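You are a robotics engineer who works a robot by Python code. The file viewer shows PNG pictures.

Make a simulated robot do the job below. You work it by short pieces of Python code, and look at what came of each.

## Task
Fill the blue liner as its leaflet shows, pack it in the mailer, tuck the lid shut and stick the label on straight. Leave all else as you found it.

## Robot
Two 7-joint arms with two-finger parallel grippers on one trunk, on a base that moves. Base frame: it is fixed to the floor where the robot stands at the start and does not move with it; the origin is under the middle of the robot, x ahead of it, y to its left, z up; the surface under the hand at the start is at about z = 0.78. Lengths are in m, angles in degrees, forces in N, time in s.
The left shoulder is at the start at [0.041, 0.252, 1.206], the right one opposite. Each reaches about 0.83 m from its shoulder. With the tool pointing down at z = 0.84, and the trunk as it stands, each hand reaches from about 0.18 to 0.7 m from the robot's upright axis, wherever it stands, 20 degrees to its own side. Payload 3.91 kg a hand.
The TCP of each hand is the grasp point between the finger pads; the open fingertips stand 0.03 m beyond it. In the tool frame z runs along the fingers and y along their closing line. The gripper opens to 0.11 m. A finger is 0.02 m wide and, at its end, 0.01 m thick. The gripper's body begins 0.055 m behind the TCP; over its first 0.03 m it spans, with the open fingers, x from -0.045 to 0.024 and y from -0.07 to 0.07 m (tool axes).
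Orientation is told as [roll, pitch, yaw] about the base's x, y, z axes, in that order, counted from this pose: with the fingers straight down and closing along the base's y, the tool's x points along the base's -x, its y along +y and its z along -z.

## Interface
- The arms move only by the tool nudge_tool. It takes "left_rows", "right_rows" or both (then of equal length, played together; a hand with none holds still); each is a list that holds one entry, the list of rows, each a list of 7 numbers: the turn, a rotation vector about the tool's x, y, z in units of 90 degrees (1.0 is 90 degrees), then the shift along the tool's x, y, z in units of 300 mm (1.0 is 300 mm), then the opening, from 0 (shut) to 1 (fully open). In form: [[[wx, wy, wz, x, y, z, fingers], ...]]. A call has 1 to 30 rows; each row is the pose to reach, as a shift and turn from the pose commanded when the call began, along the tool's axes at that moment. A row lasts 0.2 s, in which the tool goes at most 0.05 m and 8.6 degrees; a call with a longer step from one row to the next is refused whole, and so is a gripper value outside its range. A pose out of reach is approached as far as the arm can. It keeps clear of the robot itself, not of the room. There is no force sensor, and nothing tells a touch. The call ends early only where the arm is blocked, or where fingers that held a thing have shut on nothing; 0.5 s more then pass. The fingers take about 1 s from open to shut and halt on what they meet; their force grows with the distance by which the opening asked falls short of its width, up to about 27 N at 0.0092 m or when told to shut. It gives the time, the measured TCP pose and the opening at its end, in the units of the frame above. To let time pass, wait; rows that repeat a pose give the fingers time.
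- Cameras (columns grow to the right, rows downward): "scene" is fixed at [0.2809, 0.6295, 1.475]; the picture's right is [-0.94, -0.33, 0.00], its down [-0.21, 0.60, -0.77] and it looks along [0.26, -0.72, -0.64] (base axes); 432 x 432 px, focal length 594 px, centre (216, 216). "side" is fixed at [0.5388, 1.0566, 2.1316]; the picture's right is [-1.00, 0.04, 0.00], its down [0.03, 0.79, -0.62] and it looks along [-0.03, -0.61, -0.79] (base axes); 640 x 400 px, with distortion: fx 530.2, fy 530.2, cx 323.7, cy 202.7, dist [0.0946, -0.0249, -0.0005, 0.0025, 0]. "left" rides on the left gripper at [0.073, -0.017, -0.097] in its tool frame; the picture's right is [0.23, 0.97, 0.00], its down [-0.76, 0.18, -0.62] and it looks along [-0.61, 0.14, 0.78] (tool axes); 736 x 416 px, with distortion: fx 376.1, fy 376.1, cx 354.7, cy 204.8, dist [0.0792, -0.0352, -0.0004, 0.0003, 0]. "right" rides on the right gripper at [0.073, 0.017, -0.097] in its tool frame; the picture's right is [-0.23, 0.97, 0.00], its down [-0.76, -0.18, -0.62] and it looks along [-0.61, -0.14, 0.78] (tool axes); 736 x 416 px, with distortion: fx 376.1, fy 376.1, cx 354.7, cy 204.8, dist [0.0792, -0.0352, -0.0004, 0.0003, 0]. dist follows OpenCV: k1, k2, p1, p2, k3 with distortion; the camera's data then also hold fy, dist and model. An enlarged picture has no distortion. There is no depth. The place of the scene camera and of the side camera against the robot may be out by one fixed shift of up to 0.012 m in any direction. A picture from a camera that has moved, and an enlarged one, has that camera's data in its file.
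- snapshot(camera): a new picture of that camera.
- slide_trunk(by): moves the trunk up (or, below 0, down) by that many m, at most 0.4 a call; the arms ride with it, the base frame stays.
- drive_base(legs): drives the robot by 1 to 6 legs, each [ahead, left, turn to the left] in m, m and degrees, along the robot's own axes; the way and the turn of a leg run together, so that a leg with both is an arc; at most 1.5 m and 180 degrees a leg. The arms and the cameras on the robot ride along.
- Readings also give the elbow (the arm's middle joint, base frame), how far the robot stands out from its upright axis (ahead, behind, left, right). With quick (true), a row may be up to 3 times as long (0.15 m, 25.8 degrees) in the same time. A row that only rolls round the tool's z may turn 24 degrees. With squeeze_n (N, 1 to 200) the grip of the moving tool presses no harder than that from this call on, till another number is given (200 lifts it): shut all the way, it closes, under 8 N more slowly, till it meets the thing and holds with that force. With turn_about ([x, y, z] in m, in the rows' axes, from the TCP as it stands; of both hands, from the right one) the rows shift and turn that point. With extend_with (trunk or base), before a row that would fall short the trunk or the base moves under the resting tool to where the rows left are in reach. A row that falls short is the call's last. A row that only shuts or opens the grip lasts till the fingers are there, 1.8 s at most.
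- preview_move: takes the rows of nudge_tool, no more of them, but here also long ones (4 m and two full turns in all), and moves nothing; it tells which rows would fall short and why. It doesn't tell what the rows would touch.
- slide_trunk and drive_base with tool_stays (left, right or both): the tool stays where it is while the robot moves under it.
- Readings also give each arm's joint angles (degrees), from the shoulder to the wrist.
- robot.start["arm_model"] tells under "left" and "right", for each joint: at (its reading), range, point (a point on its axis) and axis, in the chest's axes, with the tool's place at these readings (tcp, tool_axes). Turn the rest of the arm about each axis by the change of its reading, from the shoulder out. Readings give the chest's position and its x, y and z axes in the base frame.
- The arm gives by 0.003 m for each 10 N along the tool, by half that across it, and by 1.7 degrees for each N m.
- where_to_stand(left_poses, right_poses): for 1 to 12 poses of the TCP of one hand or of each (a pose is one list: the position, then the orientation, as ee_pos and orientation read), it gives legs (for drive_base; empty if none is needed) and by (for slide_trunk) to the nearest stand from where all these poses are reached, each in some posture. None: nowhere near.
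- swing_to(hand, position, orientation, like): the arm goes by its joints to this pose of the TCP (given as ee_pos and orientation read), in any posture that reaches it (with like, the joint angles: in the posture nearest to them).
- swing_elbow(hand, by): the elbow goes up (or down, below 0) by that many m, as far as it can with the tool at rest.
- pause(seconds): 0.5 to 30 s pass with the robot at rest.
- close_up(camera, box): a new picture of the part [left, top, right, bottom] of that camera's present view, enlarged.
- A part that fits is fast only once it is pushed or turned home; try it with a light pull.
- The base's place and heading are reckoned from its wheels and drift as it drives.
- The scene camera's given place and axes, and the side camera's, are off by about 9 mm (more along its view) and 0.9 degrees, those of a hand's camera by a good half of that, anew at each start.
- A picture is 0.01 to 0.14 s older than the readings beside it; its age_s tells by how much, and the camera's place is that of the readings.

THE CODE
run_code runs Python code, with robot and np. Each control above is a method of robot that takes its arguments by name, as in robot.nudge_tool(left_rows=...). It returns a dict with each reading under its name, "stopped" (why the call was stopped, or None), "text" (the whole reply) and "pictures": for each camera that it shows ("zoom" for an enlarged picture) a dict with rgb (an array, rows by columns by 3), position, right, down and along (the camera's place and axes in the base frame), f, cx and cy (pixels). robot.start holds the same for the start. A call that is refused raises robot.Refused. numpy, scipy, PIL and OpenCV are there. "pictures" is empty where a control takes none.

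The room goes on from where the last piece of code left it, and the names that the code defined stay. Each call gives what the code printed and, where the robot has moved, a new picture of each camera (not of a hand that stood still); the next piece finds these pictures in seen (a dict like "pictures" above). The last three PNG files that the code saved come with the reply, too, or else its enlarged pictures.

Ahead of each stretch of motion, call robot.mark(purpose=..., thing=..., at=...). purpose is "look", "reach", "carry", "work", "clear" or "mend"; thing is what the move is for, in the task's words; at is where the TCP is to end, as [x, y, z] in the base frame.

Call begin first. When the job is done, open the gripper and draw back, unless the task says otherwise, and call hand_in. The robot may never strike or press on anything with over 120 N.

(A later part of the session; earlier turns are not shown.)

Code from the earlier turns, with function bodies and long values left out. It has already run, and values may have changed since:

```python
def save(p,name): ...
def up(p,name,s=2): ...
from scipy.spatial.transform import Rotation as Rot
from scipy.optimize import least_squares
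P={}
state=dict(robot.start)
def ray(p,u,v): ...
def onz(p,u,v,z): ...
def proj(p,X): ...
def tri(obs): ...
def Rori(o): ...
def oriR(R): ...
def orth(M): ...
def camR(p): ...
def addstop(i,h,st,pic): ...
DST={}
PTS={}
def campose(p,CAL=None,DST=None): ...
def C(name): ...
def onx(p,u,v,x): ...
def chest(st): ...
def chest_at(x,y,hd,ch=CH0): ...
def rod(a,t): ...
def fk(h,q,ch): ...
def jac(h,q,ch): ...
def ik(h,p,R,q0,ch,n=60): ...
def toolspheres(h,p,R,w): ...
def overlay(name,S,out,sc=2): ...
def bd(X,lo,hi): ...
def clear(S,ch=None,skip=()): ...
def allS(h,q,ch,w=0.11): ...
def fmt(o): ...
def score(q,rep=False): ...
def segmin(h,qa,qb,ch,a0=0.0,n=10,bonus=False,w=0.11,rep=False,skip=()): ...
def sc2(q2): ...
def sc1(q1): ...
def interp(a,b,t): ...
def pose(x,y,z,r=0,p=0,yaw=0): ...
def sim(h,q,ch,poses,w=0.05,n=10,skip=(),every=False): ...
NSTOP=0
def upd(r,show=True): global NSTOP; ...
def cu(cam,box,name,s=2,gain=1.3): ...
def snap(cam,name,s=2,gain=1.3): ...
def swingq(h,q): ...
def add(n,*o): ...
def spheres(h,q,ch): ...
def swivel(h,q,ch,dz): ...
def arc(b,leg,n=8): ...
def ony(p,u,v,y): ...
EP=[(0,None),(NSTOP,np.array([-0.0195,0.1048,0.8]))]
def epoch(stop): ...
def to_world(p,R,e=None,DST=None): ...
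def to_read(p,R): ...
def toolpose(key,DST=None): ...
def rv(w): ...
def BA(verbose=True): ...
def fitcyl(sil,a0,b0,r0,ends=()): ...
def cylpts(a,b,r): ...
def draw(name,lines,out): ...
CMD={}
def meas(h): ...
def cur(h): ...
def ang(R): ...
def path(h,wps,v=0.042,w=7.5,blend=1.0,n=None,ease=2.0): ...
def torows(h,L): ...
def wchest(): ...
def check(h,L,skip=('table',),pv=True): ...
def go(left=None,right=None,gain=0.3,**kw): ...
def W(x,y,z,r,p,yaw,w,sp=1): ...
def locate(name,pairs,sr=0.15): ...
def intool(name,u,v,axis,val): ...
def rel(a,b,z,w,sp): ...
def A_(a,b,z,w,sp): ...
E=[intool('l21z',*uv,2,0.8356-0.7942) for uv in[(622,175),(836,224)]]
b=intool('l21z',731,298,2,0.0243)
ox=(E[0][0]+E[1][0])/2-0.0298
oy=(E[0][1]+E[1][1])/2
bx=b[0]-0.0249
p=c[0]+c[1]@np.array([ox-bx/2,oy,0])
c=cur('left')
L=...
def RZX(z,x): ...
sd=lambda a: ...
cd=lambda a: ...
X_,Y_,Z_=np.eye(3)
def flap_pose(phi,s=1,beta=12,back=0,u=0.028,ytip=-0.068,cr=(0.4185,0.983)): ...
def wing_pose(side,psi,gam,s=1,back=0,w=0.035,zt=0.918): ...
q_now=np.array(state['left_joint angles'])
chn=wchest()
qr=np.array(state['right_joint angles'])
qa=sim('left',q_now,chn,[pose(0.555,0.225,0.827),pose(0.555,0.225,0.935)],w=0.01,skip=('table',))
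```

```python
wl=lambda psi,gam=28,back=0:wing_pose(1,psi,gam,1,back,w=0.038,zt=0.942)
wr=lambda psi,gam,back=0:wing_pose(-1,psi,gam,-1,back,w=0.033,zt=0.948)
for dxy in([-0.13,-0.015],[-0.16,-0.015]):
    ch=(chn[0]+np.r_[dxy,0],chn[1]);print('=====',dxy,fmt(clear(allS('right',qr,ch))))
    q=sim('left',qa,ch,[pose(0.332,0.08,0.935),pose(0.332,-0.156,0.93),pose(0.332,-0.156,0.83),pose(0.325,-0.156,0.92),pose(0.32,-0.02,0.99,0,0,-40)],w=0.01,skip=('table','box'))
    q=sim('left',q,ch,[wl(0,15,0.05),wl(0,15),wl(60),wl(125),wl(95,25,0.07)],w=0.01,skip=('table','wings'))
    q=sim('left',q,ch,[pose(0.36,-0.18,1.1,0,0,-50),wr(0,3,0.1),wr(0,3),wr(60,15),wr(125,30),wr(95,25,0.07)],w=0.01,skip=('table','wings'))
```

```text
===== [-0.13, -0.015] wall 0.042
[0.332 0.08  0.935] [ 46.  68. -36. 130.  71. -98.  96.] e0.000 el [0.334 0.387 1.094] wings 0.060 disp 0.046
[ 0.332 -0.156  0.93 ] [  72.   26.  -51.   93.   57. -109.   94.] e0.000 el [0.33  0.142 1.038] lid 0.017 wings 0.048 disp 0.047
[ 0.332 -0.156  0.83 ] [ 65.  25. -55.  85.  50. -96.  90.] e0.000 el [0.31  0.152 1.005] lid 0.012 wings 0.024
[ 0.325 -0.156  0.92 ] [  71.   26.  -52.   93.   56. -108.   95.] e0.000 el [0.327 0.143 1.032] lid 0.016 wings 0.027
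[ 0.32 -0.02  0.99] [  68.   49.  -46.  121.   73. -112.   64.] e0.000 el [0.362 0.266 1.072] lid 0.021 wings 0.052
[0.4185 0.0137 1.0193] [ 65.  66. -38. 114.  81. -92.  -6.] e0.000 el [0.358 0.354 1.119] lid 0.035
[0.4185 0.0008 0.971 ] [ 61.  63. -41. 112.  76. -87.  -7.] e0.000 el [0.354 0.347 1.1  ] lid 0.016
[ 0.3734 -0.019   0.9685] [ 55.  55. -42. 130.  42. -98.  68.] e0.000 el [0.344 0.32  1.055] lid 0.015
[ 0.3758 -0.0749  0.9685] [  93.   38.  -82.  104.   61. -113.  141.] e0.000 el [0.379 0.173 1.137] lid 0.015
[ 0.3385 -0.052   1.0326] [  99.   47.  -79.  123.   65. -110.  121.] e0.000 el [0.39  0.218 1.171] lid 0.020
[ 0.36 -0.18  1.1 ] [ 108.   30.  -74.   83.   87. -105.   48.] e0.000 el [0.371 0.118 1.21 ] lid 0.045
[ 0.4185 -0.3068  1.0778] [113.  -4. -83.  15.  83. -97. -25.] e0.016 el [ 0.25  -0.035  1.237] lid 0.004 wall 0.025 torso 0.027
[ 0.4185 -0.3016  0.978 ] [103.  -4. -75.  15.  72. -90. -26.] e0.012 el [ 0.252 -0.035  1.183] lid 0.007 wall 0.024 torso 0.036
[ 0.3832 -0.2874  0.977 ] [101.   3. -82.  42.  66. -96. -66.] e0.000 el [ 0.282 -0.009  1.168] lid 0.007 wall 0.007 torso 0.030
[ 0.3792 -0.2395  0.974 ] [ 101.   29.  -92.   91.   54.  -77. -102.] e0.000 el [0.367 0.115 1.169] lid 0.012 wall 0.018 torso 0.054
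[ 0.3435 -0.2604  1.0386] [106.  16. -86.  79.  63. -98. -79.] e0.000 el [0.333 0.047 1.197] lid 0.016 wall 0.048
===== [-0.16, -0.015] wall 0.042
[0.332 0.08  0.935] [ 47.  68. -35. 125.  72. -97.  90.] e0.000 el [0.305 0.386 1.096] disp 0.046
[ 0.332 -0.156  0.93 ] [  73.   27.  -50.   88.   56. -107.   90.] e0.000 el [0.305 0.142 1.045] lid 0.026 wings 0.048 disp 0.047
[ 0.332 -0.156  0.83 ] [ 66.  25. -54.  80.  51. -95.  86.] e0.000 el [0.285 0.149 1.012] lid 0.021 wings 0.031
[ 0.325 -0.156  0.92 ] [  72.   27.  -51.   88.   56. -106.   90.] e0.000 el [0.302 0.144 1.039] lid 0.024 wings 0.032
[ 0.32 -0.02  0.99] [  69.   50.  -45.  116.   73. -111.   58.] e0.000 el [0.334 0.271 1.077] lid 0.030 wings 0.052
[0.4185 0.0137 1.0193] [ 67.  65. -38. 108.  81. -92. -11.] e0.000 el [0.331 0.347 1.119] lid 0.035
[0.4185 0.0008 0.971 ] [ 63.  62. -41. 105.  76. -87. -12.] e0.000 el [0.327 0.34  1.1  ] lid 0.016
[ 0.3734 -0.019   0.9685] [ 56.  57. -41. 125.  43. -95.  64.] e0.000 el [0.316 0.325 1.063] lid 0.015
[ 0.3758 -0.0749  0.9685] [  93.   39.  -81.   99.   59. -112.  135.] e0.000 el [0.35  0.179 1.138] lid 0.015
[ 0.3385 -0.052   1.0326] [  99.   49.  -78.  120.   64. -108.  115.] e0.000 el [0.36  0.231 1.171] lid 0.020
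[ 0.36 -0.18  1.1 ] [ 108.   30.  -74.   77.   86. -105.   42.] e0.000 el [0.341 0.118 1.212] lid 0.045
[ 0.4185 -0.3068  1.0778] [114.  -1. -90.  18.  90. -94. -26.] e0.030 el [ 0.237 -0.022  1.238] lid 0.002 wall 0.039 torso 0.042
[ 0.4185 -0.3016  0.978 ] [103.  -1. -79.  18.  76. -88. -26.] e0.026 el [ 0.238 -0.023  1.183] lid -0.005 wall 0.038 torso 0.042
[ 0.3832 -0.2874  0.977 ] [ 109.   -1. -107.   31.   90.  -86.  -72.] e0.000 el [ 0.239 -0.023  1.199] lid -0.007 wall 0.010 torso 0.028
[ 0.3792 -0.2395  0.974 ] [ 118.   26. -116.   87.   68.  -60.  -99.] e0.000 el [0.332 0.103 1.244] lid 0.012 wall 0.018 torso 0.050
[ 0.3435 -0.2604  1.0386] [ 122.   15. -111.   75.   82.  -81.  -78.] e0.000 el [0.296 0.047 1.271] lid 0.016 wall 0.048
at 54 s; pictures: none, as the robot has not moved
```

```python
for dxy,dz in(([-0.08,-0.015],0.06),([-0.08,-0.015],0.12),([-0.03,-0.01],0.16)):
    ch=(chn[0]+np.r_[dxy,0],chn[1]);print('=====',dxy,dz,fmt(clear(allS('right',qr,ch))),fk('right',qr,ch)[0])
    qb=swivel('left',qa,ch,dz);print(qb.round(0),fk('left',qb,ch)[2][3])
    q=sim('left',qb,ch,[pose(0.38,0.12,0.935),pose(0.332,0.05,0.935),pose(0.332,-0.156,0.93),pose(0.332,-0.156,0.83)],w=0.01,skip=('table','box'))
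    A=allS('left',q,ch,0.01);B=allS('right',qr,ch);print('arm-arm',min(np.linalg.norm(a[0]-b[0])-a[1]-b[1] for a in A for b in B))
    q=sim('left',q,ch,[pose(0.325,-0.156,0.92),pose(0.32,-0.02,0.99,0,0,-40)],w=0.01,skip=('table','box'))
    q=sim('left',q,ch,[wl(0,15,0.05),wl(0,15),wl(60),wl(125),wl(95,25,0.07)],w=0.01,skip=('table','wings'))
    q=sim('left',q,ch,[pose(0.36,-0.18,1.1,0,0,-50),wr(0,3,0.1),wr(0,3),wr(60,12),wr(125,30),wr(95,25,0.07)],w=0.01,skip=('table','wings'))
```

```text
===== [-0.08, -0.015] 0.06 wall 0.042 [ 0.1759 -0.0806  1.0553]
[ 10. 112. -24. 119.  95. -52.  69.] [0.3613 0.4261 1.3138]
[0.38  0.12  0.935] [-18. 115.   9. 134.  84. -55. 101.] e0.000 el [0.398 0.371 1.304] wings 0.052 disp 0.046
[0.332 0.05  0.935] [-33. 131.  25. 135.  84. -50. 119.] e0.000 el [0.419 0.268 1.326] wings 0.046 disp 0.046
[ 0.332 -0.156  0.93 ] [-62. 145.  64. 106.  92. -64. 114.] e0.030 el [0.43  0.152 1.242] lid 0.022 wings 0.047 disp 0.048
[ 0.332 -0.156  0.83 ] [-62. 145.  49. 106.  86. -46. 115.] e0.050 el [0.431 0.155 1.235] lid 0.008 wings 0.012
arm-arm 0.0815315263232557
[ 0.325 -0.156  0.92 ] [-64. 146.  64. 105.  90. -64. 115.] e0.027 el [0.428 0.145 1.233] lid 0.012 wings 0.015
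[ 0.32 -0.02  0.99] [-54. 128.  65. 128.  91. -75.  79.] e0.000 el [0.437 0.254 1.261] lid 0.034 wings 0.051
[0.4185 0.0137 1.0193] [-51. 107.  66. 124.  91. -68.   5.] e0.000 el [0.413 0.369 1.239] lid 0.035
[0.4185 0.0008 0.971 ] [-57. 110.  63. 121.  86. -61.   7.] e0.000 el [0.422 0.349 1.23 ] lid 0.016
[ 0.3734 -0.019   0.9685] [-64. 121.  65. 137.  51. -79. 101.] e0.000 el [0.438 0.286 1.222] lid 0.015
[ 0.3758 -0.0749  0.9685] [-65. 145.  70. 111.  78. -98. 156.] e0.008 el [0.43  0.151 1.23 ] lid 0.012
[ 0.3385 -0.052   1.0326] [-57. 139.  73. 129.  77. -96. 137.] e0.000 el [0.433 0.188 1.267] lid 0.020
[ 0.36 -0.18  1.1 ] [-57. 146.  84.  96. 102. -88.  56.] e0.020 el [0.423 0.148 1.277] lid 0.044
[ 0.4185 -0.3068  1.0778] [-57. 146.  84.  85. 100. -88.   6.] e0.050 el [0.423 0.148 1.277] lid 0.028
[ 0.4185 -0.3016  0.978 ] [-57. 146.  77.  88. 100. -88.   7.] e0.050 el [0.423 0.148 1.274] lid -0.006
[ 0.3845 -0.2866  0.9773] [-57. 146.  77.  98.  91. -88. -43.] e0.050 el [0.423 0.148 1.273] lid -0.012
[ 0.3792 -0.2395  0.974 ] [-57. 146.  62. 108.  63. -59. -86.] e0.050 el [0.425 0.149 1.266] lid -0.007
[ 0.3435 -0.2604  1.0386] [-57. 146.  74. 108.  75. -74. -66.] e0.050 el [0.424 0.148 1.272] lid -0.001
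===== [-0.08, -0.015] 0.12 wall 0.042 [ 0.1759 -0.0806  1.0553]
[ -3. 127. -23. 119. 108. -35.  64.] [0.3698 0.3611 1.3727]
[0.38  0.12  0.935] [-17. 144.  -7. 134.  94. -24. 102.] e0.000 el [0.377 0.25  1.405] wings 0.052 disp 0.046
[0.332 0.05  0.935] [-27. 146.  13. 135.  89. -33. 121.] e0.000 el [0.391 0.209 1.383] wings 0.046 disp 0.046
[ 0.332 -0.156  0.93 ] [-60. 146.  61. 106.  94. -62. 114.] e0.030 el [0.427 0.148 1.253] lid 0.022 wings 0.048 disp 0.048
[ 0.332 -0.156  0.83 ] [-60. 146.  47. 107.  88. -44. 115.] e0.050 el [0.429 0.151 1.246] lid 0.009 wings 0.012
arm-arm 0.08098282720663093
[ 0.325 -0.156  0.92 ] [-65. 146.  65. 105.  90. -65. 115.] e0.025 el [0.429 0.145 1.229] lid 0.013 wings 0.014
[ 0.32 -0.02  0.99] [-55. 127.  66. 128.  91. -75.  79.] e0.000 el [0.438 0.255 1.258] lid 0.034 wings 0.051
[0.4185 0.0137 1.0193] [-52. 107.  67. 124.  91. -68.   5.] e0.000 el [0.413 0.37  1.237] lid 0.035
[0.4185 0.0008 0.971 ] [-58. 110.  64. 121.  85. -62.   7.] e0.000 el [0.422 0.35  1.228] lid 0.016
[ 0.3734 -0.019   0.9685] [-65. 121.  66. 137.  51. -79. 101.] e0.000 el [0.438 0.287 1.219] lid 0.015
[ 0.3758 -0.0749  0.9685] [-65. 145.  70. 111.  78. -97. 156.] e0.008 el [0.43  0.15  1.231] lid 0.012
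[ 0.3385 -0.052   1.0326] [-56. 139.  73. 129.  77. -96. 137.] e0.000 el [0.433 0.188 1.269] lid 0.020
[ 0.36 -0.18  1.1 ] [-57. 146.  84.  96. 102. -88.  56.] e0.020 el [0.422 0.148 1.278] lid 0.044
[ 0.4185 -0.3068  1.0778] [-57. 146.  84.  85. 100. -88.   6.] e0.050 el [0.422 0.148 1.278] lid 0.029
[ 0.4185 -0.3016  0.978 ] [-57. 146.  65.  90. 101. -60.   7.] e0.050 el [0.425 0.149 1.269] lid -0.004
[ 0.3845 -0.2866  0.9773] [-57. 146.  67.  97.  90. -65. -43.] e0.050 el [0.424 0.149 1.269] lid -0.013
[ 0.3792 -0.2395  0.974 ] [-57. 146.  62. 108.  63. -59. -86.] e0.050 el [0.425 0.149 1.267] lid -0.007
[ 0.3435 -0.2604  1.0386] [-57. 146.  74. 108.  75. -74. -66.] e0.050 el [0.423 0.148 1.273] lid -0.001
===== [-0.03, -0.01] 0.16 wall 0.047 [ 0.2259 -0.0756  1.0553]
[-16. 146. -29. 119. 151. -16.  30.] [0.421  0.2583 1.4124]
[0.38  0.12  0.935] [-19. 146.  -3. 142.  77. -25. 125.] e0.000 el [0.426 0.237 1.407] wings 0.052 disp 0.046
[0.332 0.05  0.935] [-31. 146.  21. 141.  80. -39. 137.] e0.000 el [0.448 0.2   1.369] wings 0.046 disp 0.046
[ 0.332 -0.156  0.93 ] [-62. 146.  65. 112.  89. -64. 122.] e0.042 el [0.478 0.15  1.241] lid 0.013 wings 0.044 disp 0.048
[ 0.332 -0.156  0.83 ] [-62. 146.  51. 112.  83. -47. 123.] e0.050 el [0.479 0.154 1.234] lid -0.006 wings -0.000
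arm-arm 0.04398482543747591
[ 0.325 -0.156  0.92 ] [-64. 146.  66. 112.  87. -63. 123.] e0.045 el [0.478 0.15  1.233] lid 0.000 wings 0.003
[ 0.32 -0.02  0.99] [-58. 133.  70. 134.  89. -76.  90.] e0.000 el [0.489 0.228 1.253] lid 0.023 wings 0.046
[0.4185 0.0137 1.0193] [-54. 108.  70. 132.  87. -69.  16.] e0.000 el [0.467 0.366 1.236] lid 0.035
[0.4185 0.0008 0.971 ] [-60. 112.  66. 130.  80. -63.  18.] e0.000 el [0.475 0.345 1.225] lid 0.016
[ 0.3734 -0.019   0.9685] [-64. 129.  65. 142.  51. -84. 112.] e0.000 el [0.492 0.248 1.223] lid 0.015
[ 0.3758 -0.0749  0.9685] [-64. 145.  71. 118.  80. -97. 163.] e0.029 el [0.48  0.154 1.233] lid 0.001
[ 0.3385 -0.052   1.0326] [ -63.  145.   81.  132.   79. -103.  146.] e0.000 el [0.478 0.154 1.245] lid 0.008
[ 0.36 -0.18  1.1 ] [-56. 146.  84. 103. 103. -87.  64.] e0.035 el [0.472 0.154 1.281] lid 0.037
[ 0.4185 -0.3068  1.0778] [-56. 146.  84.  91. 101. -87.  12.] e0.050 el [0.472 0.154 1.281] lid 0.027
[ 0.4185 -0.3016  0.978 ] [-56. 146.  77.  94. 101. -87.  13.] e0.050 el [0.473 0.153 1.278] lid -0.003
[ 0.3845 -0.2866  0.9773] [-56. 146.  77. 103.  91. -87. -37.] e0.050 el [0.473 0.153 1.277] lid -0.012
[ 0.3792 -0.2395  0.974 ] [-56. 146.  63. 114.  61. -60. -81.] e0.050 el [0.474 0.155 1.271] lid -0.017
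[ 0.3435 -0.2604  1.0386] [-56. 146.  75. 113.  76. -73. -61.] e0.050 el [0.473 0.153 1.276] lid -0.011
at 54 s; pictures: none, as the robot has not moved
```

```python
for dxy,dz in(([-0.09,-0.015],0.10),([-0.09,-0.015],0.14)):
    ch=(chn[0]+np.r_[dxy,0],chn[1]);print('=====',dxy,dz,fmt(clear(allS('right',qr,ch))),fk('right',qr,ch)[0])
    q=sim('left',qa,ch,[pose(0.41,0.13,0.935),pose(0.332,0.10,0.935),pose(0.332,-0.03,0.935)],w=0.01,skip=('table','box'))
    q=swivel('left',q,ch,dz);print(q.round(0),fk('left',q,ch)[2][3])
    q=sim('left',q,ch,[pose(0.332,-0.156,0.93),pose(0.332,-0.156,0.83)],w=0.01,skip=('table','box'))
    q=sim('left',q,ch,[pose(0.325,-0.156,0.92),pose(0.32,-0.02,0.99,0,0,-40)],w=0.01,skip=('table','box'))
    q=sim('left',q,ch,[wl(0,15,0.05),wl(0,15),wl(60),wl(125)],w=0.01,skip=('table','wings'))
    A=allS('left',q,ch,0.01);B=allS('right',qr,ch);print('arm-arm',min(np.linalg.norm(a[0]-b[0])-a[1]-b[1] for a in A for b in B))
    q=sim('left',q,ch,[wl(95,25,0.07),pose(0.36,-0.18,1.1,0,0,-50),wr(0,3,0.1),wr(0,3),wr(60,12),wr(125,30),wr(95,25,0.07)],w=0.01,skip=('table','wings'))
```

```text
===== [-0.09, -0.015] 0.1 wall 0.042 [ 0.1659 -0.0806  1.0553]
[0.41  0.13  0.935] [ 40.  82. -33. 127.  77. -85.  87.] e0.000 el [0.363 0.433 1.157] wings 0.053 disp 0.046
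[0.332 0.1   0.935] [ 42.  72. -36. 139.  71. -95. 102.] e0.000 el [0.369 0.406 1.109] wings 0.050 disp 0.046
[ 0.332 -0.03   0.935] [  59.   44.  -46.  122.   64. -111.  105.] e0.000 el [0.38 0.26 1.03] lid 0.032 wings 0.051 disp 0.047
[ 87.  54. -80. 122.  75. -90. 112.] [0.4219 0.2654 1.1302]
[ 0.332 -0.156  0.93 ] [ 90.  33. -80.  98.  75. -92. 109.] e0.000 el [0.407 0.144 1.119] lid 0.018 wings 0.048
[ 0.332 -0.156  0.83 ] [ 82.  30. -85.  91.  67. -82. 106.] e0.000 el [0.39  0.142 1.075] lid -0.013 wings 0.017
[ 0.325 -0.156  0.92 ] [ 89.  32. -81.  99.  74. -91. 110.] e0.000 el [0.405 0.142 1.113] lid -0.012 wings 0.022
[ 0.32 -0.02  0.99] [ 94.  55. -78. 127.  83. -95.  76.] e0.000 el [0.427 0.269 1.159] lid 0.019 wings 0.052
[0.4185 0.0137 1.0193] [ 94.  74. -74. 122.  87. -79.   3.] e0.000 el [0.403 0.371 1.184] lid 0.035
[0.4185 0.0008 0.971 ] [ 89.  71. -77. 120.  81. -73.   3.] e0.000 el [0.407 0.358 1.168] lid 0.016
[ 0.3734 -0.019   0.9685] [ 84.  61. -78. 136.  47. -90.  88.] e0.000 el [0.416 0.31  1.136] lid 0.015
[ 0.3758 -0.0749  0.9685] [  97.   37.  -88.  109.   66. -113.  150.] e0.000 el [0.418 0.16  1.15 ] lid 0.015
arm-arm 0.06732143268151766
[ 0.3385 -0.052   1.0326] [ 103.   44.  -85.  128.   69. -111.  130.] e0.000 el [0.429 0.198 1.186] lid 0.020
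[ 0.36 -0.18  1.1 ] [ 109.   29.  -77.   89.   91. -103.   55.] e0.000 el [0.41  0.116 1.219] lid 0.045
[ 0.4185 -0.3068  1.0778] [113.  -6. -83.  17.  84. -99. -21.] e0.000 el [ 0.28  -0.043  1.237] lid 0.004 wall 0.008 torso 0.032
[ 0.4185 -0.3016  0.978 ] [104.  -1. -85.  28.  82. -91. -16.] e0.000 el [ 0.306 -0.024  1.181] lid 0.016 wall 0.009 torso 0.035
[ 0.3845 -0.2866  0.9773] [105.   6. -91.  53.  78. -93. -57.] e0.000 el [0.334 0.001 1.184] lid 0.012 wall 0.011 torso 0.042
[ 0.3792 -0.2395  0.974 ] [ 109.   26. -102.   96.   58.  -75.  -92.] e0.000 el [0.403 0.099 1.204] lid 0.012 wall 0.020 torso 0.057
[ 0.3435 -0.2604  1.0386] [113.  14. -96.  84.  71. -94. -70.] e0.000 el [0.365 0.037 1.231] lid 0.016 wall 0.048
===== [-0.09, -0.015] 0.14 wall 0.042 [ 0.1659 -0.0806  1.0553]
[0.41  0.13  0.935] [ 40.  82. -33. 127.  77. -85.  87.] e0.000 el [0.363 0.433 1.157] wings 0.053 disp 0.046
[0.332 0.1   0.935] [ 42.  72. -36. 139.  71. -95. 102.] e0.000 el [0.369 0.406 1.109] wings 0.050 disp 0.046
[ 0.332 -0.03   0.935] [  59.   44.  -46.  122.   64. -111.  105.] e0.000 el [0.38 0.26 1.03] lid 0.032 wings 0.051 disp 0.047
[100.  54. -95. 122.  79. -82. 114.] [0.4293 0.2594 1.1708]
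[ 0.332 -0.156  0.93 ] [100.  33. -94.  98.  82. -83. 111.] e0.000 el [0.414 0.139 1.162] lid 0.030 wings 0.048
[ 0.332 -0.156  0.83 ] [ 91.  30. -98.  91.  74. -74. 109.] e0.000 el [0.401 0.13  1.113] lid -0.016 wings 0.025
[ 0.325 -0.156  0.92 ] [ 99.  32. -94.  99.  81. -82. 112.] e0.000 el [0.413 0.136 1.156] lid -0.015 wings 0.032
[ 0.32 -0.02  0.99] [106.  56. -93. 127.  86. -87.  77.] e0.000 el [0.431 0.268 1.198] lid 0.031 wings 0.052
[0.4185 0.0137 1.0193] [107.  74. -90. 122.  89. -75.   3.] e0.000 el [0.404 0.371 1.205] lid 0.035
[0.4185 0.0008 0.971 ] [103.  71. -93. 120.  83. -69.   4.] e0.000 el [0.409 0.356 1.192] lid 0.016
[ 0.3734 -0.019   0.9685] [ 97.  62. -93. 136.  49. -85.  92.] e0.000 el [0.423 0.305 1.17 ] lid 0.015
[ 0.3758 -0.0749  0.9685] [  97.   37.  -88.  109.   66. -113.  150.] e0.000 el [0.418 0.16  1.149] lid 0.015
arm-arm 0.06732147077673267
[ 0.3385 -0.052   1.0326] [ 103.   44.  -84.  128.   69. -111.  130.] e0.000 el [0.429 0.198 1.185] lid 0.020
[ 0.36 -0.18  1.1 ] [ 109.   29.  -77.   89.   91. -103.   55.] e0.000 el [0.41  0.116 1.218] lid 0.045
[ 0.4185 -0.3068  1.0778] [113.  -6. -83.  17.  84. -99. -21.] e0.000 el [ 0.28  -0.043  1.237] lid 0.004 wall 0.008 torso 0.032
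[ 0.4185 -0.3016  0.978 ] [104.  -1. -85.  28.  82. -91. -16.] e0.000 el [ 0.306 -0.024  1.181] lid 0.016 wall 0.009 torso 0.035
[ 0.3845 -0.2866  0.9773] [105.   6. -91.  53.  78. -93. -57.] e0.000 el [0.334 0.001 1.184] lid 0.012 wall 0.011 torso 0.042
[ 0.3792 -0.2395  0.974 ] [ 109.   26. -102.   96.   58.  -75.  -92.] e0.000 el [0.403 0.099 1.204] lid 0.012 wall 0.020 torso 0.057
[ 0.3435 -0.2604  1.0386] [113.  14. -96.  84.  71. -95. -70.] e0.000 el [0.365 0.037 1.23 ] lid 0.016 wall 0.048
at 54 s; pictures: none, as the robot has not moved
```

```python
H=np.array([intool('l23z',*uv,2,0.8483-0.8045) for uv in[(672,283),(752,300),(690,516),(620,502)]]);print(H,H.mean(0))
e1=onz(C('l23z'),135,0,0.782);e2=onz(C('l23z'),1430,315,0.782);lyaw=np.degrees(np.arctan2(e1[0]-e2[0],e2[1]-e1[1]));print(e1,e2,lyaw,oriR(toolpose((NSTOP,'left'))[1]))
c=cur('left');p=c[0]+c[1]@np.array([H.mean(0)[0]-0.005,H.mean(0)[1],0]);print(p)
L=path('left',[W(p[0],p[1],0.838,0,0,0.6,0.017,0.25),W(p[0],p[1],0.8266,0,0,0.6,0.015,0.2)],ease=1.5)
L+=[L[-1],L[-1][:2]+(0.0,)]
go(left=L,gain=0,squeeze_n=200)
snap('left','l24.png');
```

```text
[[ 0.0177 -0.0039  0.0438]
 [ 0.0178  0.0053  0.0438]
 [-0.0114  0.0054  0.0438]
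 [-0.0113 -0.0036  0.0438]] [0.0032 0.0008 0.0438]
[0.5285 0.158  0.782 ] [0.5265 0.3236 0.782 ] 0.6700122597356902 [ 0.1543 -0.1695  0.6656]
[0.5566 0.2261 0.8481]
t 55.3 left at [0.5563 0.2242 0.8285] [ 0.  -0.3  0.7] dev mm [-0.4 -1.9  1.9] [ 0.01 -0.31  0.09] grip 0.0092 q [30.5, 87.6, -45.0, 110.7, 74.3, -60.3, 72.1] el [0.4454, 0.4603, 1.1771] chest [-0.0048, 0.0882, 1.2131]
["left joints allow a turn about the tool's z of: [240.0, -100.0]"]
at 55 s; pictures: scene, left, side, l24.png
```

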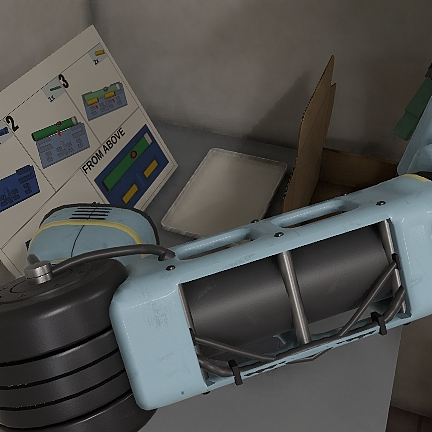

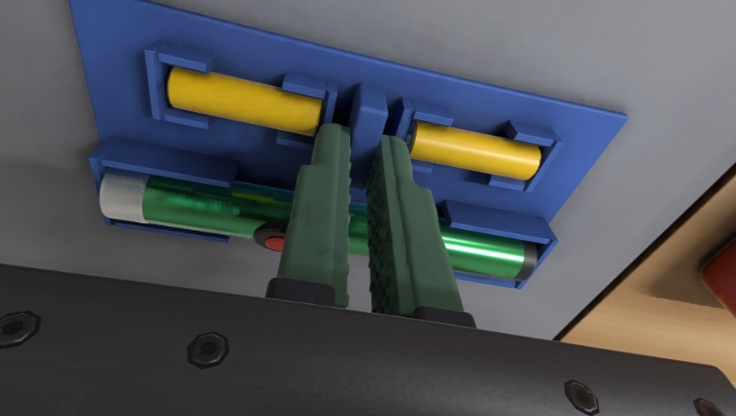

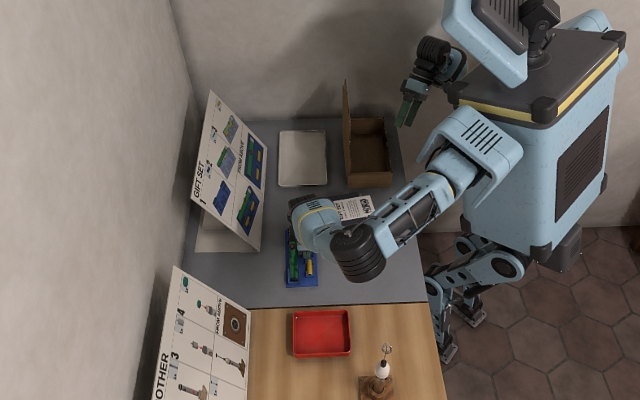

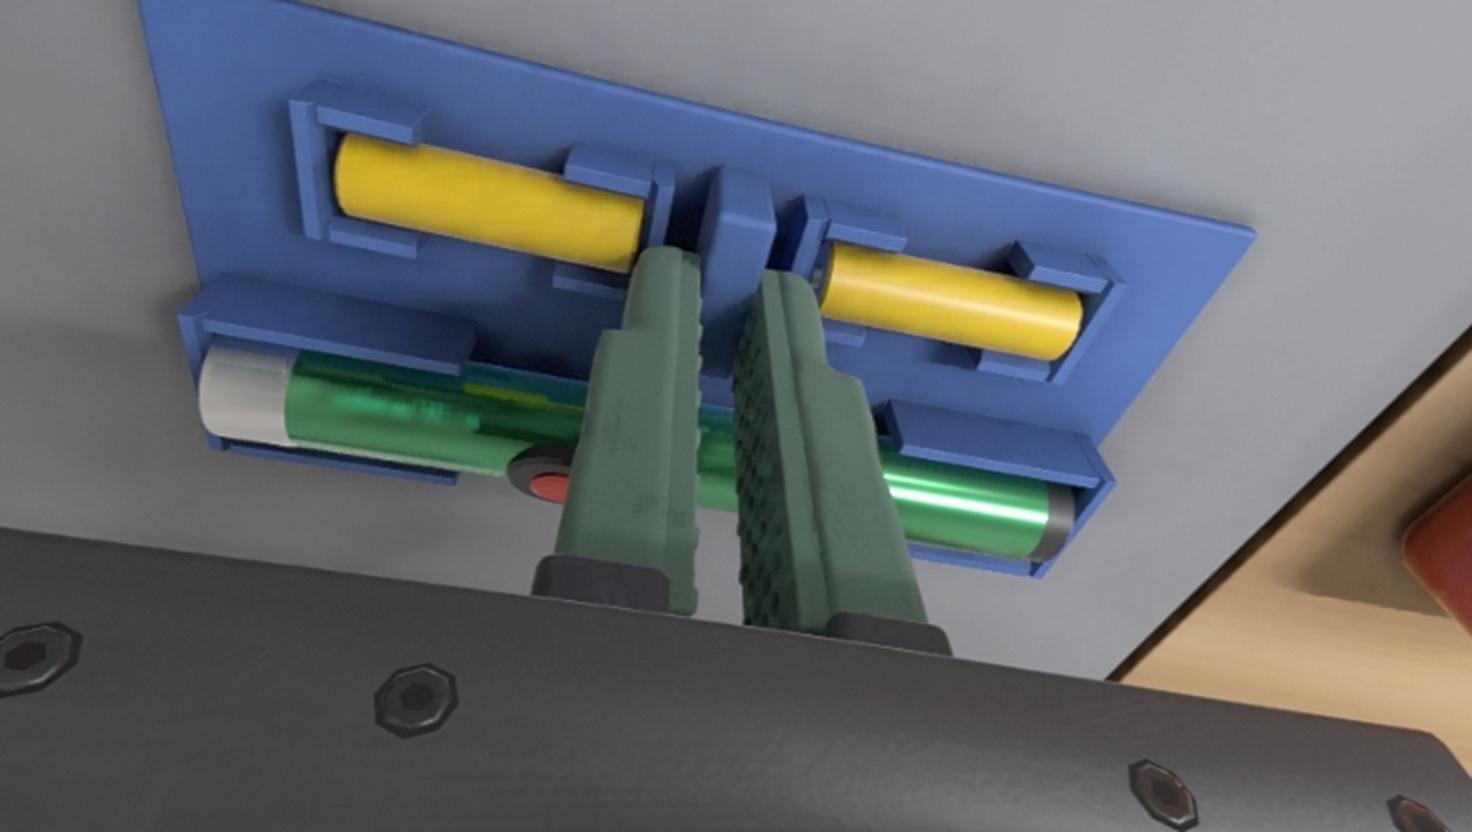

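```python
LIN={k:PTS[k]-np.array([0.5712,0.2257,0.7815]) for k in['lin_NL','lin_NR','lin_FL','lin_FR','tpL_far','tpL_near','tpR_far','tpR_near','p1_a','p1_b','p2L_far','p2L_near']}
def linerpose(name,pairs):
    p=P[name];t,R=toolpose((p['stop'],p['cam']));c=C(name)
    def res(x): return np.concatenate([proj(c,x[:3]+rv(x[3:])@LIN[k])[0]-[u,v] for k,u,v in pairs])
    s=least_squares(res,np.r_[t+[0.016,0,-0.046],0,0,0],x_scale=0.001)
    print('res',s.fun.round(1),'\nliner',s.x[:3],np.degrees(s.x[3:]).round(2),'rel tcp',s.x[:3]-t);return s.x
linerpose('l24',[('lin_NL',1258,233),('tpL_far',1040,577),('tpL_near',1116,483),('tpR_far',211,450),('tpR_near',178,318),('p1_a',289,101),('p2L_near',1126,286)])
robot.mark(purpose='carry',thing='blue liner',at=[0.332,-0.156,0.832])
c=cur('left')
go(left=path('left',[(c[0]+[0,0,0.02],c[1],0,0.25)]))
snap('left','l25.png');
```

```text
res [-2.4 -0.5 -1.2  1.5  0.5 -1.5 -1.4  0.4  2.8 -2.4 -2.1  1.8  3.5  0.5] 
liner [0.5741 0.2251 0.782 ] [-0.12  0.36  0.86] rel tcp [ 0.0178  0.0001 -0.0469]
t 56.4 left at [0.5559 0.2251 0.8475] [ 0.1 -0.2  0.7] dev mm [-0.7 -0.9  0.9] [ 0.12 -0.24  0.13] grip 0.0092 q [31.1, 90.1, -44.2, 112.7, 76.4, -61.1, 72.3] el [0.4447, 0.4612, 1.1906] chest [-0.0044, 0.0883, 1.2131]
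["left joints allow a turn about the tool's z of: [240.0, -100.0]"]
at 56 s; pictures: scene, left, side, l25.png
```

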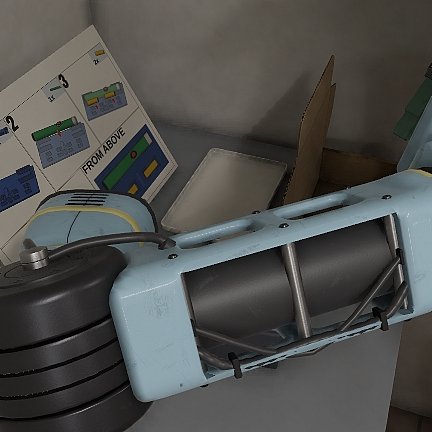

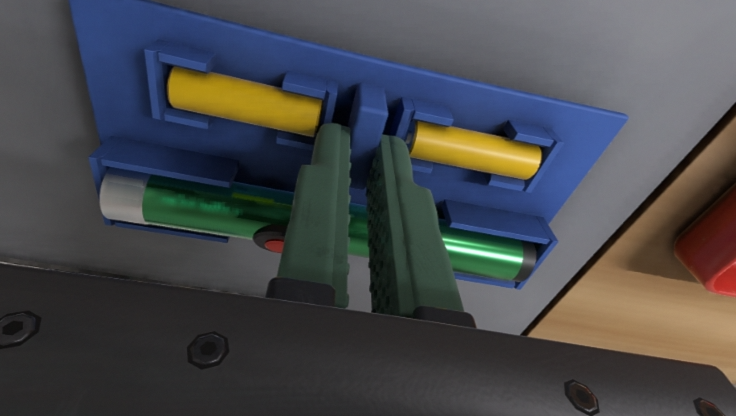

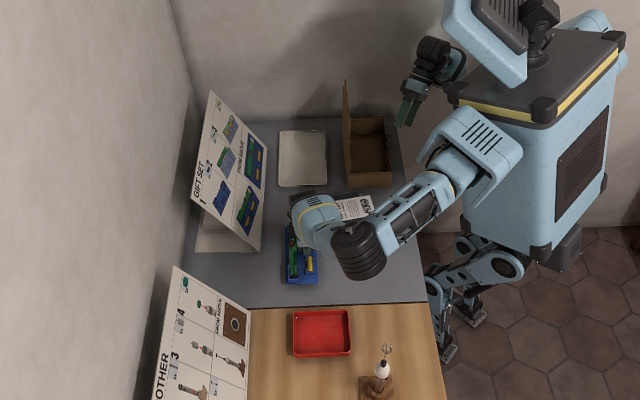

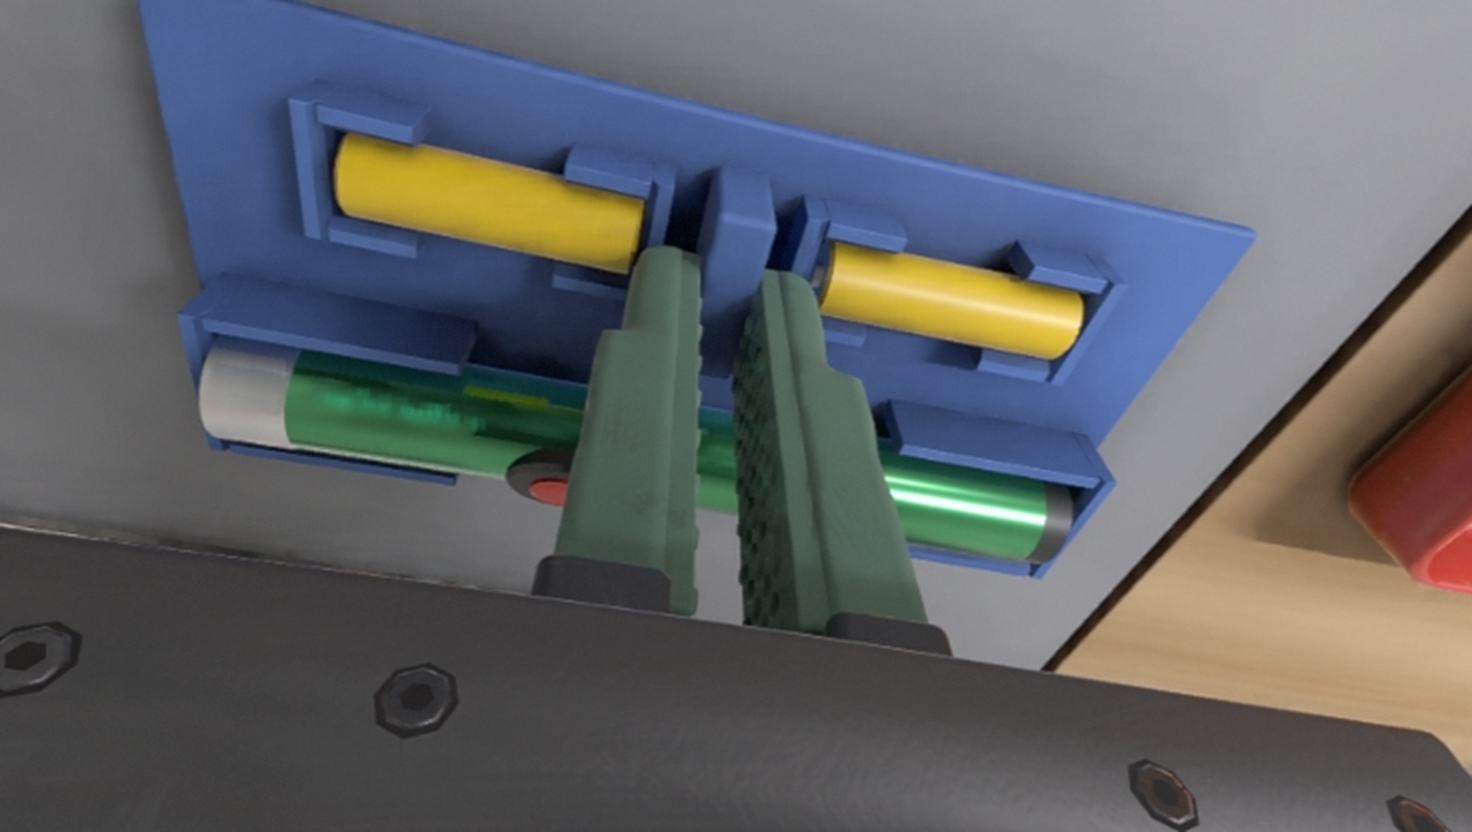

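```python
L=path('left',[W(0.556,0.222,0.885,0,0,0.5,0,0.6),W(0.55,0.205,0.925,0,0,0.2,0,0.6)]);check('left',L,pv=False)
go(left=L)
def drive(legs,**kw):
    r=upd(robot.drive_base(legs=legs,**kw))
    b=state['robot x, y, heading'];c=np.array([b[0],b[1],0.8]);e=len(EP)-1
    pw,Rw=to_world(c,np.eye(3));EP.append((NSTOP,c));DST[('E',e+1)]=np.r_[pw-c,Rot.from_matrix(Rw).as_rotvec()]
    for h in('left','right'):CMD[h]=meas(h)
    return r
def leg(dx,dy):
    a=np.radians(state['robot x, y, heading'][2])+DST[('E',len(EP)-1)][5]
    return [float(dx*np.cos(a)+dy*np.sin(a)),float(-dx*np.sin(a)+dy*np.cos(a)),0.0]
drive([leg(-0.19,0.003)])
snap('left','l26.png');snap('right','r26.png');
```

```text
left 6 rows; pred q [ 36.  95. -38. 119.  84. -70.  73.] el [0.439 0.472 1.224] e 0.000 disp 0.049
t 58.0 left at [0.5499 0.2049 0.9245] [-0.2  0.1  0.2] dev mm [-0.1 -0.1 -0.5] [-0.16  0.11 -0.04] grip 0.0092 q [35.8, 94.8, -37.9, 119.0, 84.1, -69.8, 73.3] el [0.4407, 0.4695, 1.2234] chest [-0.0044, 0.0883, 1.2131]
["left joints allow a turn about the tool's z of: [240.0, -90.0]"]
t: 60.0
left_ee_pos: [0.3645, 0.2067, 0.9237]
left_orientation: [0.1, 0.1, -0.2]
left_grip_width: 0.0092
left_joint angles: [35.8, 94.7, -37.9, 119.2, 83.8, -70.0, 73.6]
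left_elbow: [0.2509, 0.476, 1.2207]
right_ee_pos: [0.0683, -0.061, 1.0557]
right_orientation: [39.4, -1.9, -33.0]
right_grip_width: 0.1101
right_joint angles: [58.0, -0.7, -42.9, 122.3, -117.8, 106.5, -107.2]
right_elbow: [-0.1814, -0.2429, 0.964]
trunk travel left (down, up): [-0.463, 0.052]
robot x, y, heading: [-0.2075, 0.1102, -45.8]
stands out: [0.386, 0.28, 0.653, 0.318]
chest position: [-0.1921, 0.0928, 1.2128]
chest axes: [[0.6614, -0.6792, -0.3183], [0.7162, 0.6979, -0.0008], [0.2227, -0.2274, 0.948]]
at 60 s; pictures: scene, right, left, side, l26.png, r26.png
```

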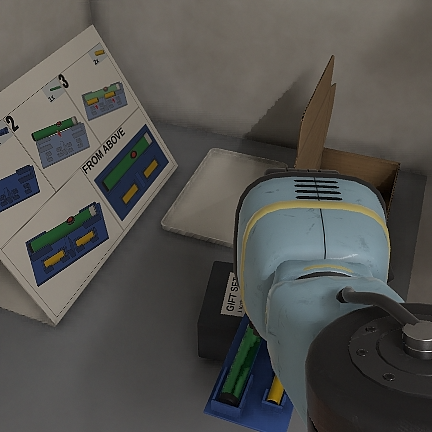

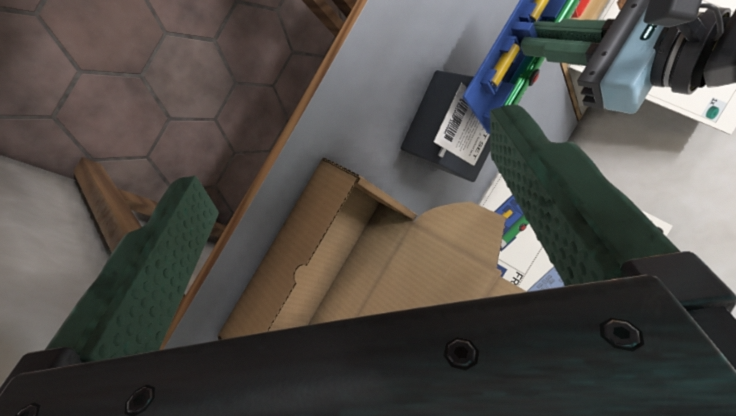

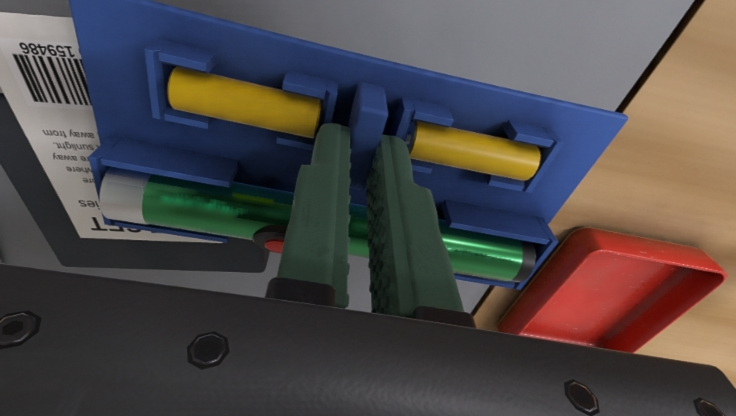

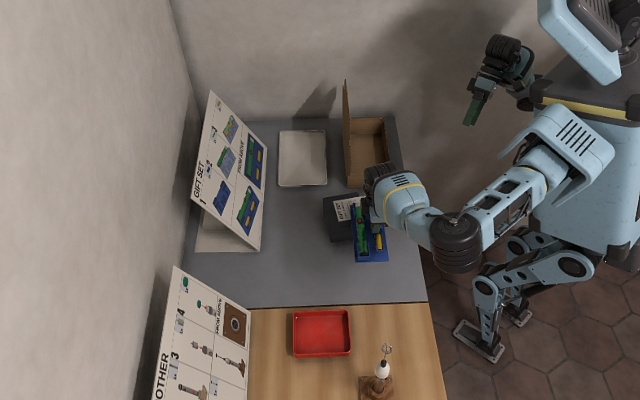

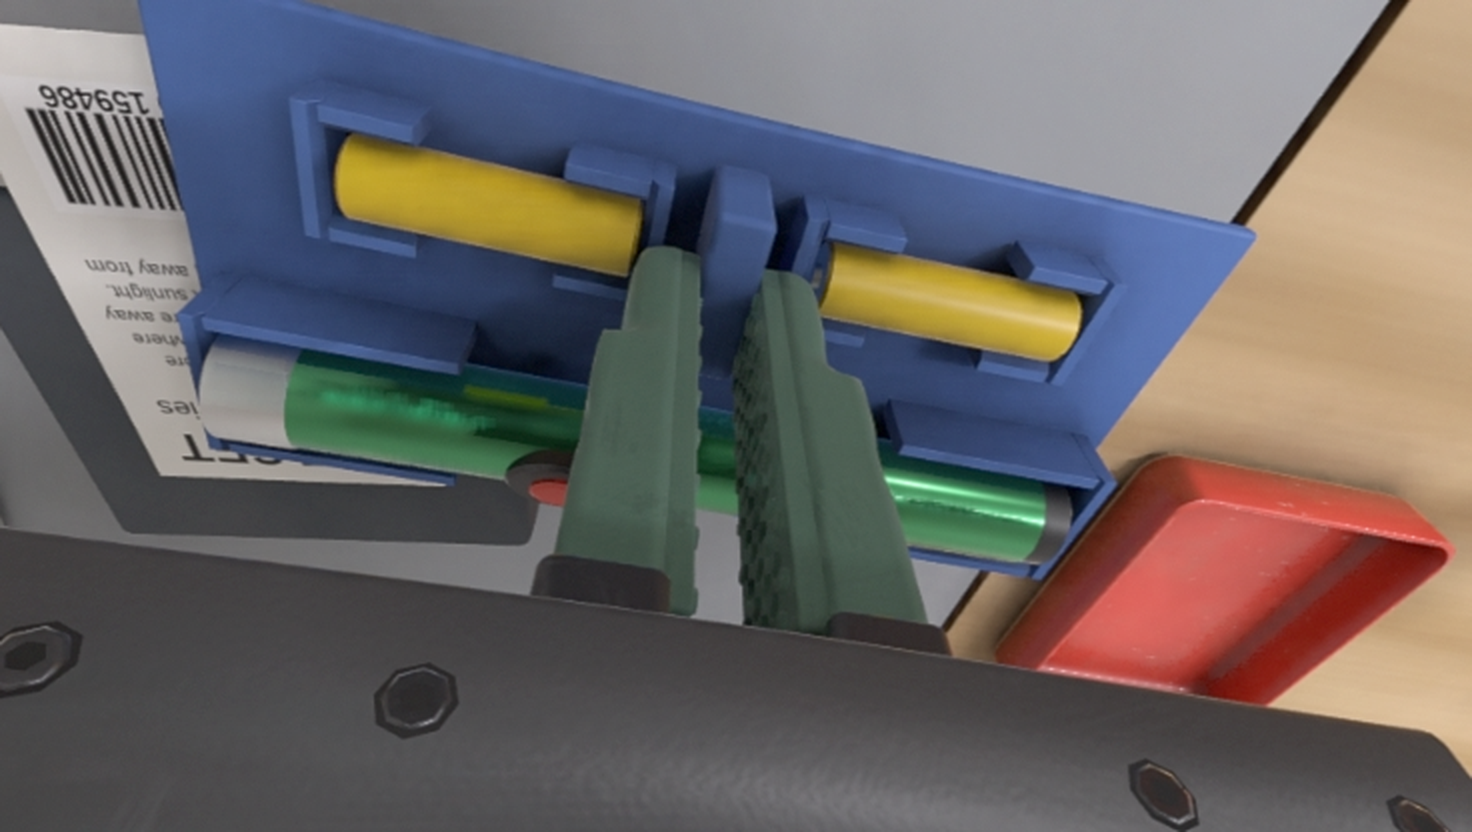

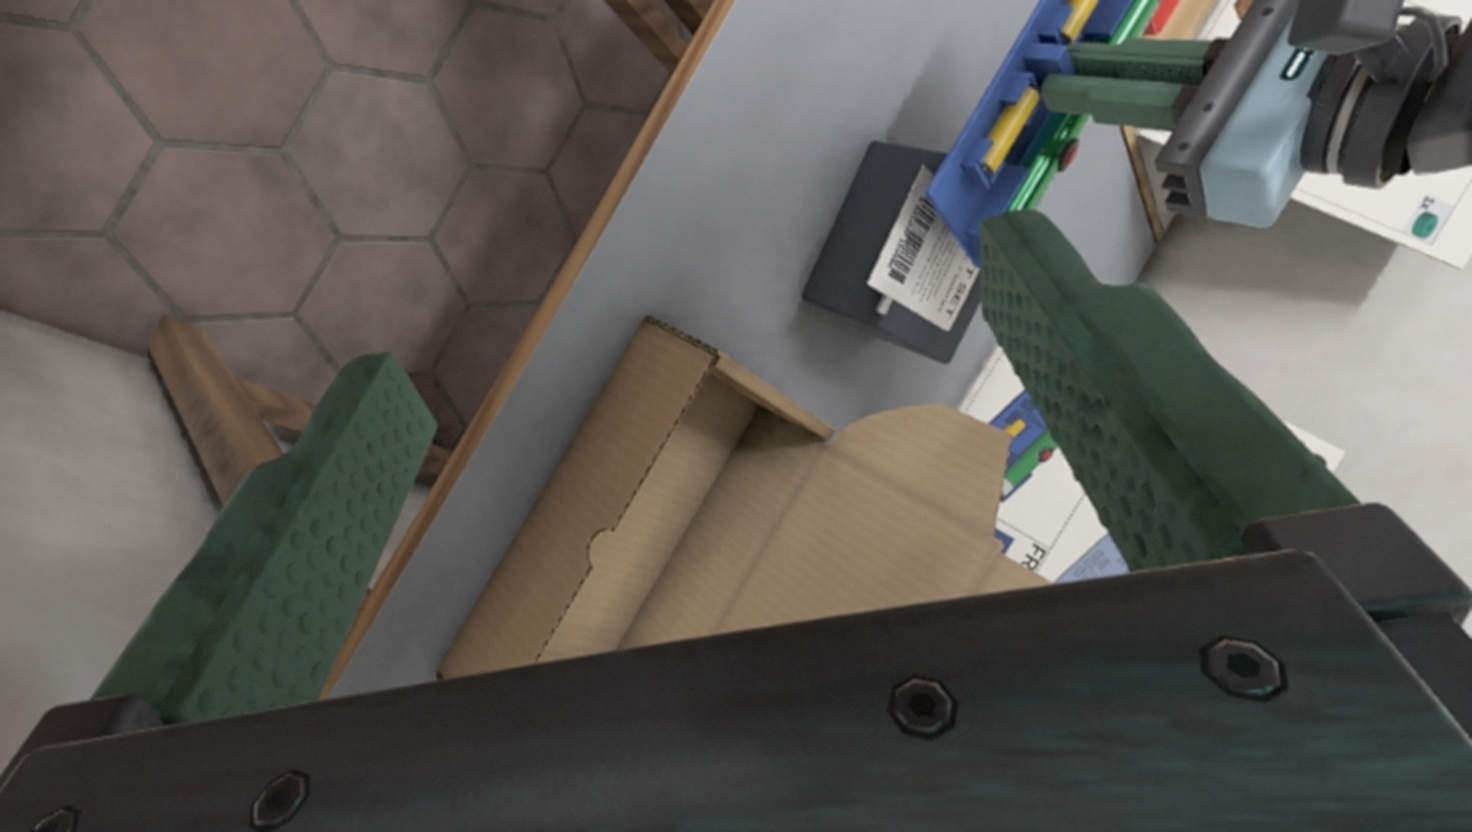

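```python
def fit_epoch(obs):
    e=('E',len(EP)-1);keys=sorted(set((P[n]['stop'],P[n]['cam']) for n,_,_,_ in obs));x0=DST[e].copy()
    def res(x):
        DST[e]=x0+np.r_[x[0],x[1],0,0,0,x[2]]
        for i,k in enumerate(keys):DST[k]=x[3+6*i:9+6*i]
        r=[(proj(C(n),PTS[k] if isinstance(k,str) else k)[0]-[u,v])/1.5 for n,k,u,v in obs]
        return np.concatenate(r+[x[3+6*i:9+6*i]/np.r_[[0.001]*3,np.radians([0.12]*3)] for i in range(len(keys))]+[x[:3]/[0.01,0.01,0.015]])
    s=least_squares(res,np.zeros(3+6*len(keys)),x_scale=0.001);r=res(s.x)
    print('res',(r[:2*len(obs)]*1.5).round(1));print('epoch',DST[e][:3]*1000,np.degrees(DST[e][3:]))
    for k in keys:print(k,(DST[k][:3]*1000).round(1),np.degrees(DST[k][3:]).round(2))
EO=[('l26','lab_FR',160,475),('l26','lab_T',183,461),('r26','lab_NR',868,283),('r26','lab_FR',947,331),('r26','lab_NL',924,165),('r26','wingL_top',1009,435)]
fit_epoch(EO)
for k in PTS:
    if k.startswith(('box','wing','lab')):print(k,PTS[k])
print(cur('left')[0],oriR(cur('left')[1]))
L=path('left',[W(0.334,0.13,0.926,0,0,0.2,0,0.7),W(0.332,-0.02,0.926,0,0,0.2,0,0.8),W(0.333,-0.156,0.917,0,0,0.2,0,0.7)]);check('left',L,skip=('table','box'))
```

```text
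res [-0.   0.3 -0.  -0.4 -0.6 -0.3  0.2  0.5 -0.5  0.2  1.4 -0.2]
epoch [-1.9551 -4.7091  0.118 ] [-0.005  -0.0213  0.6386]
(31, 'left') [-0.1 -0.2 -0. ] [-0.    0.   -0.01]
(31, 'right') [0.1 0.2 0.5] [-0.01 -0.05  0.02]
box_BL_b [ 0.4187 -0.0293  0.7793]
box_FL_b [ 0.2792 -0.0297  0.7795]
box_FL_t [ 0.279  -0.0303  0.8487]
box_FR_t [ 0.2797 -0.2818  0.8486]
box_FR_in [ 0.2856 -0.2742  0.7814]
box_BL_t [ 0.4196 -0.0293  0.8486]
wingL_top [0.4181 0.0185 0.9566]
wingL_root [ 0.4183 -0.0403  0.9834]
lab_FR [0.4719 0.0779 0.855 ]
lab_NR [0.3594 0.0588 0.8545]
lab_NL [0.3466 0.1338 0.8546]
lab_T [0.4647 0.0847 0.8549]
lab_FL [0.4593 0.1528 0.8549]
[0.3602 0.208  0.9235] [0.0908 0.0999 0.4346]
left 14 rows; pred q [  75.   24.  -50.   77.   54. -104.   83.] el [0.271 0.141 1.05 ] e 0.000 lid 0.030 wings 0.040 disp 0.035
every row is in reach
at 60 s; pictures: scene, side
```

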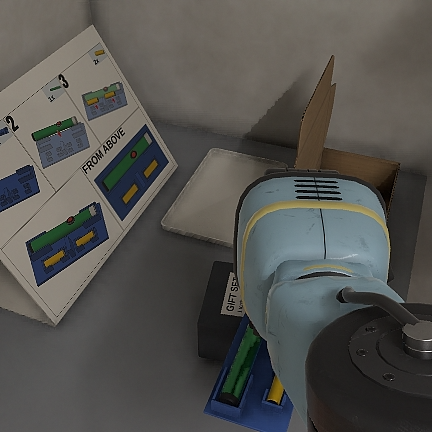

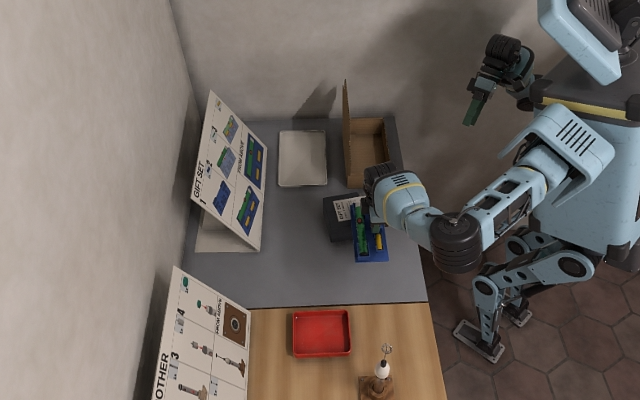

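```python
go(left=L)
snap('left','l27.png');cu('right',[200,100,560,340],'r27.png');cu('side',[295,108,430,195],'s27.png');
```

```text
t 63.2 left at [ 0.3323 -0.1544  0.9187] [ 0.1 -0.   0.4] dev mm [-0.7  1.6  1.7] [ 0.08 -0.04  0.22] grip 0.0092 q [76.7, 25.2, -53.4, 77.3, 56.6, -102.4, 84.5] el [0.2763, 0.1429, 1.0609] chest [-0.1926, 0.0946, 1.2144]
["left joints allow a turn about the tool's z of: [260.0, -100.0]"]
at 63 s; pictures: scene, left, side, l27.png, r27.png, s27.png
```

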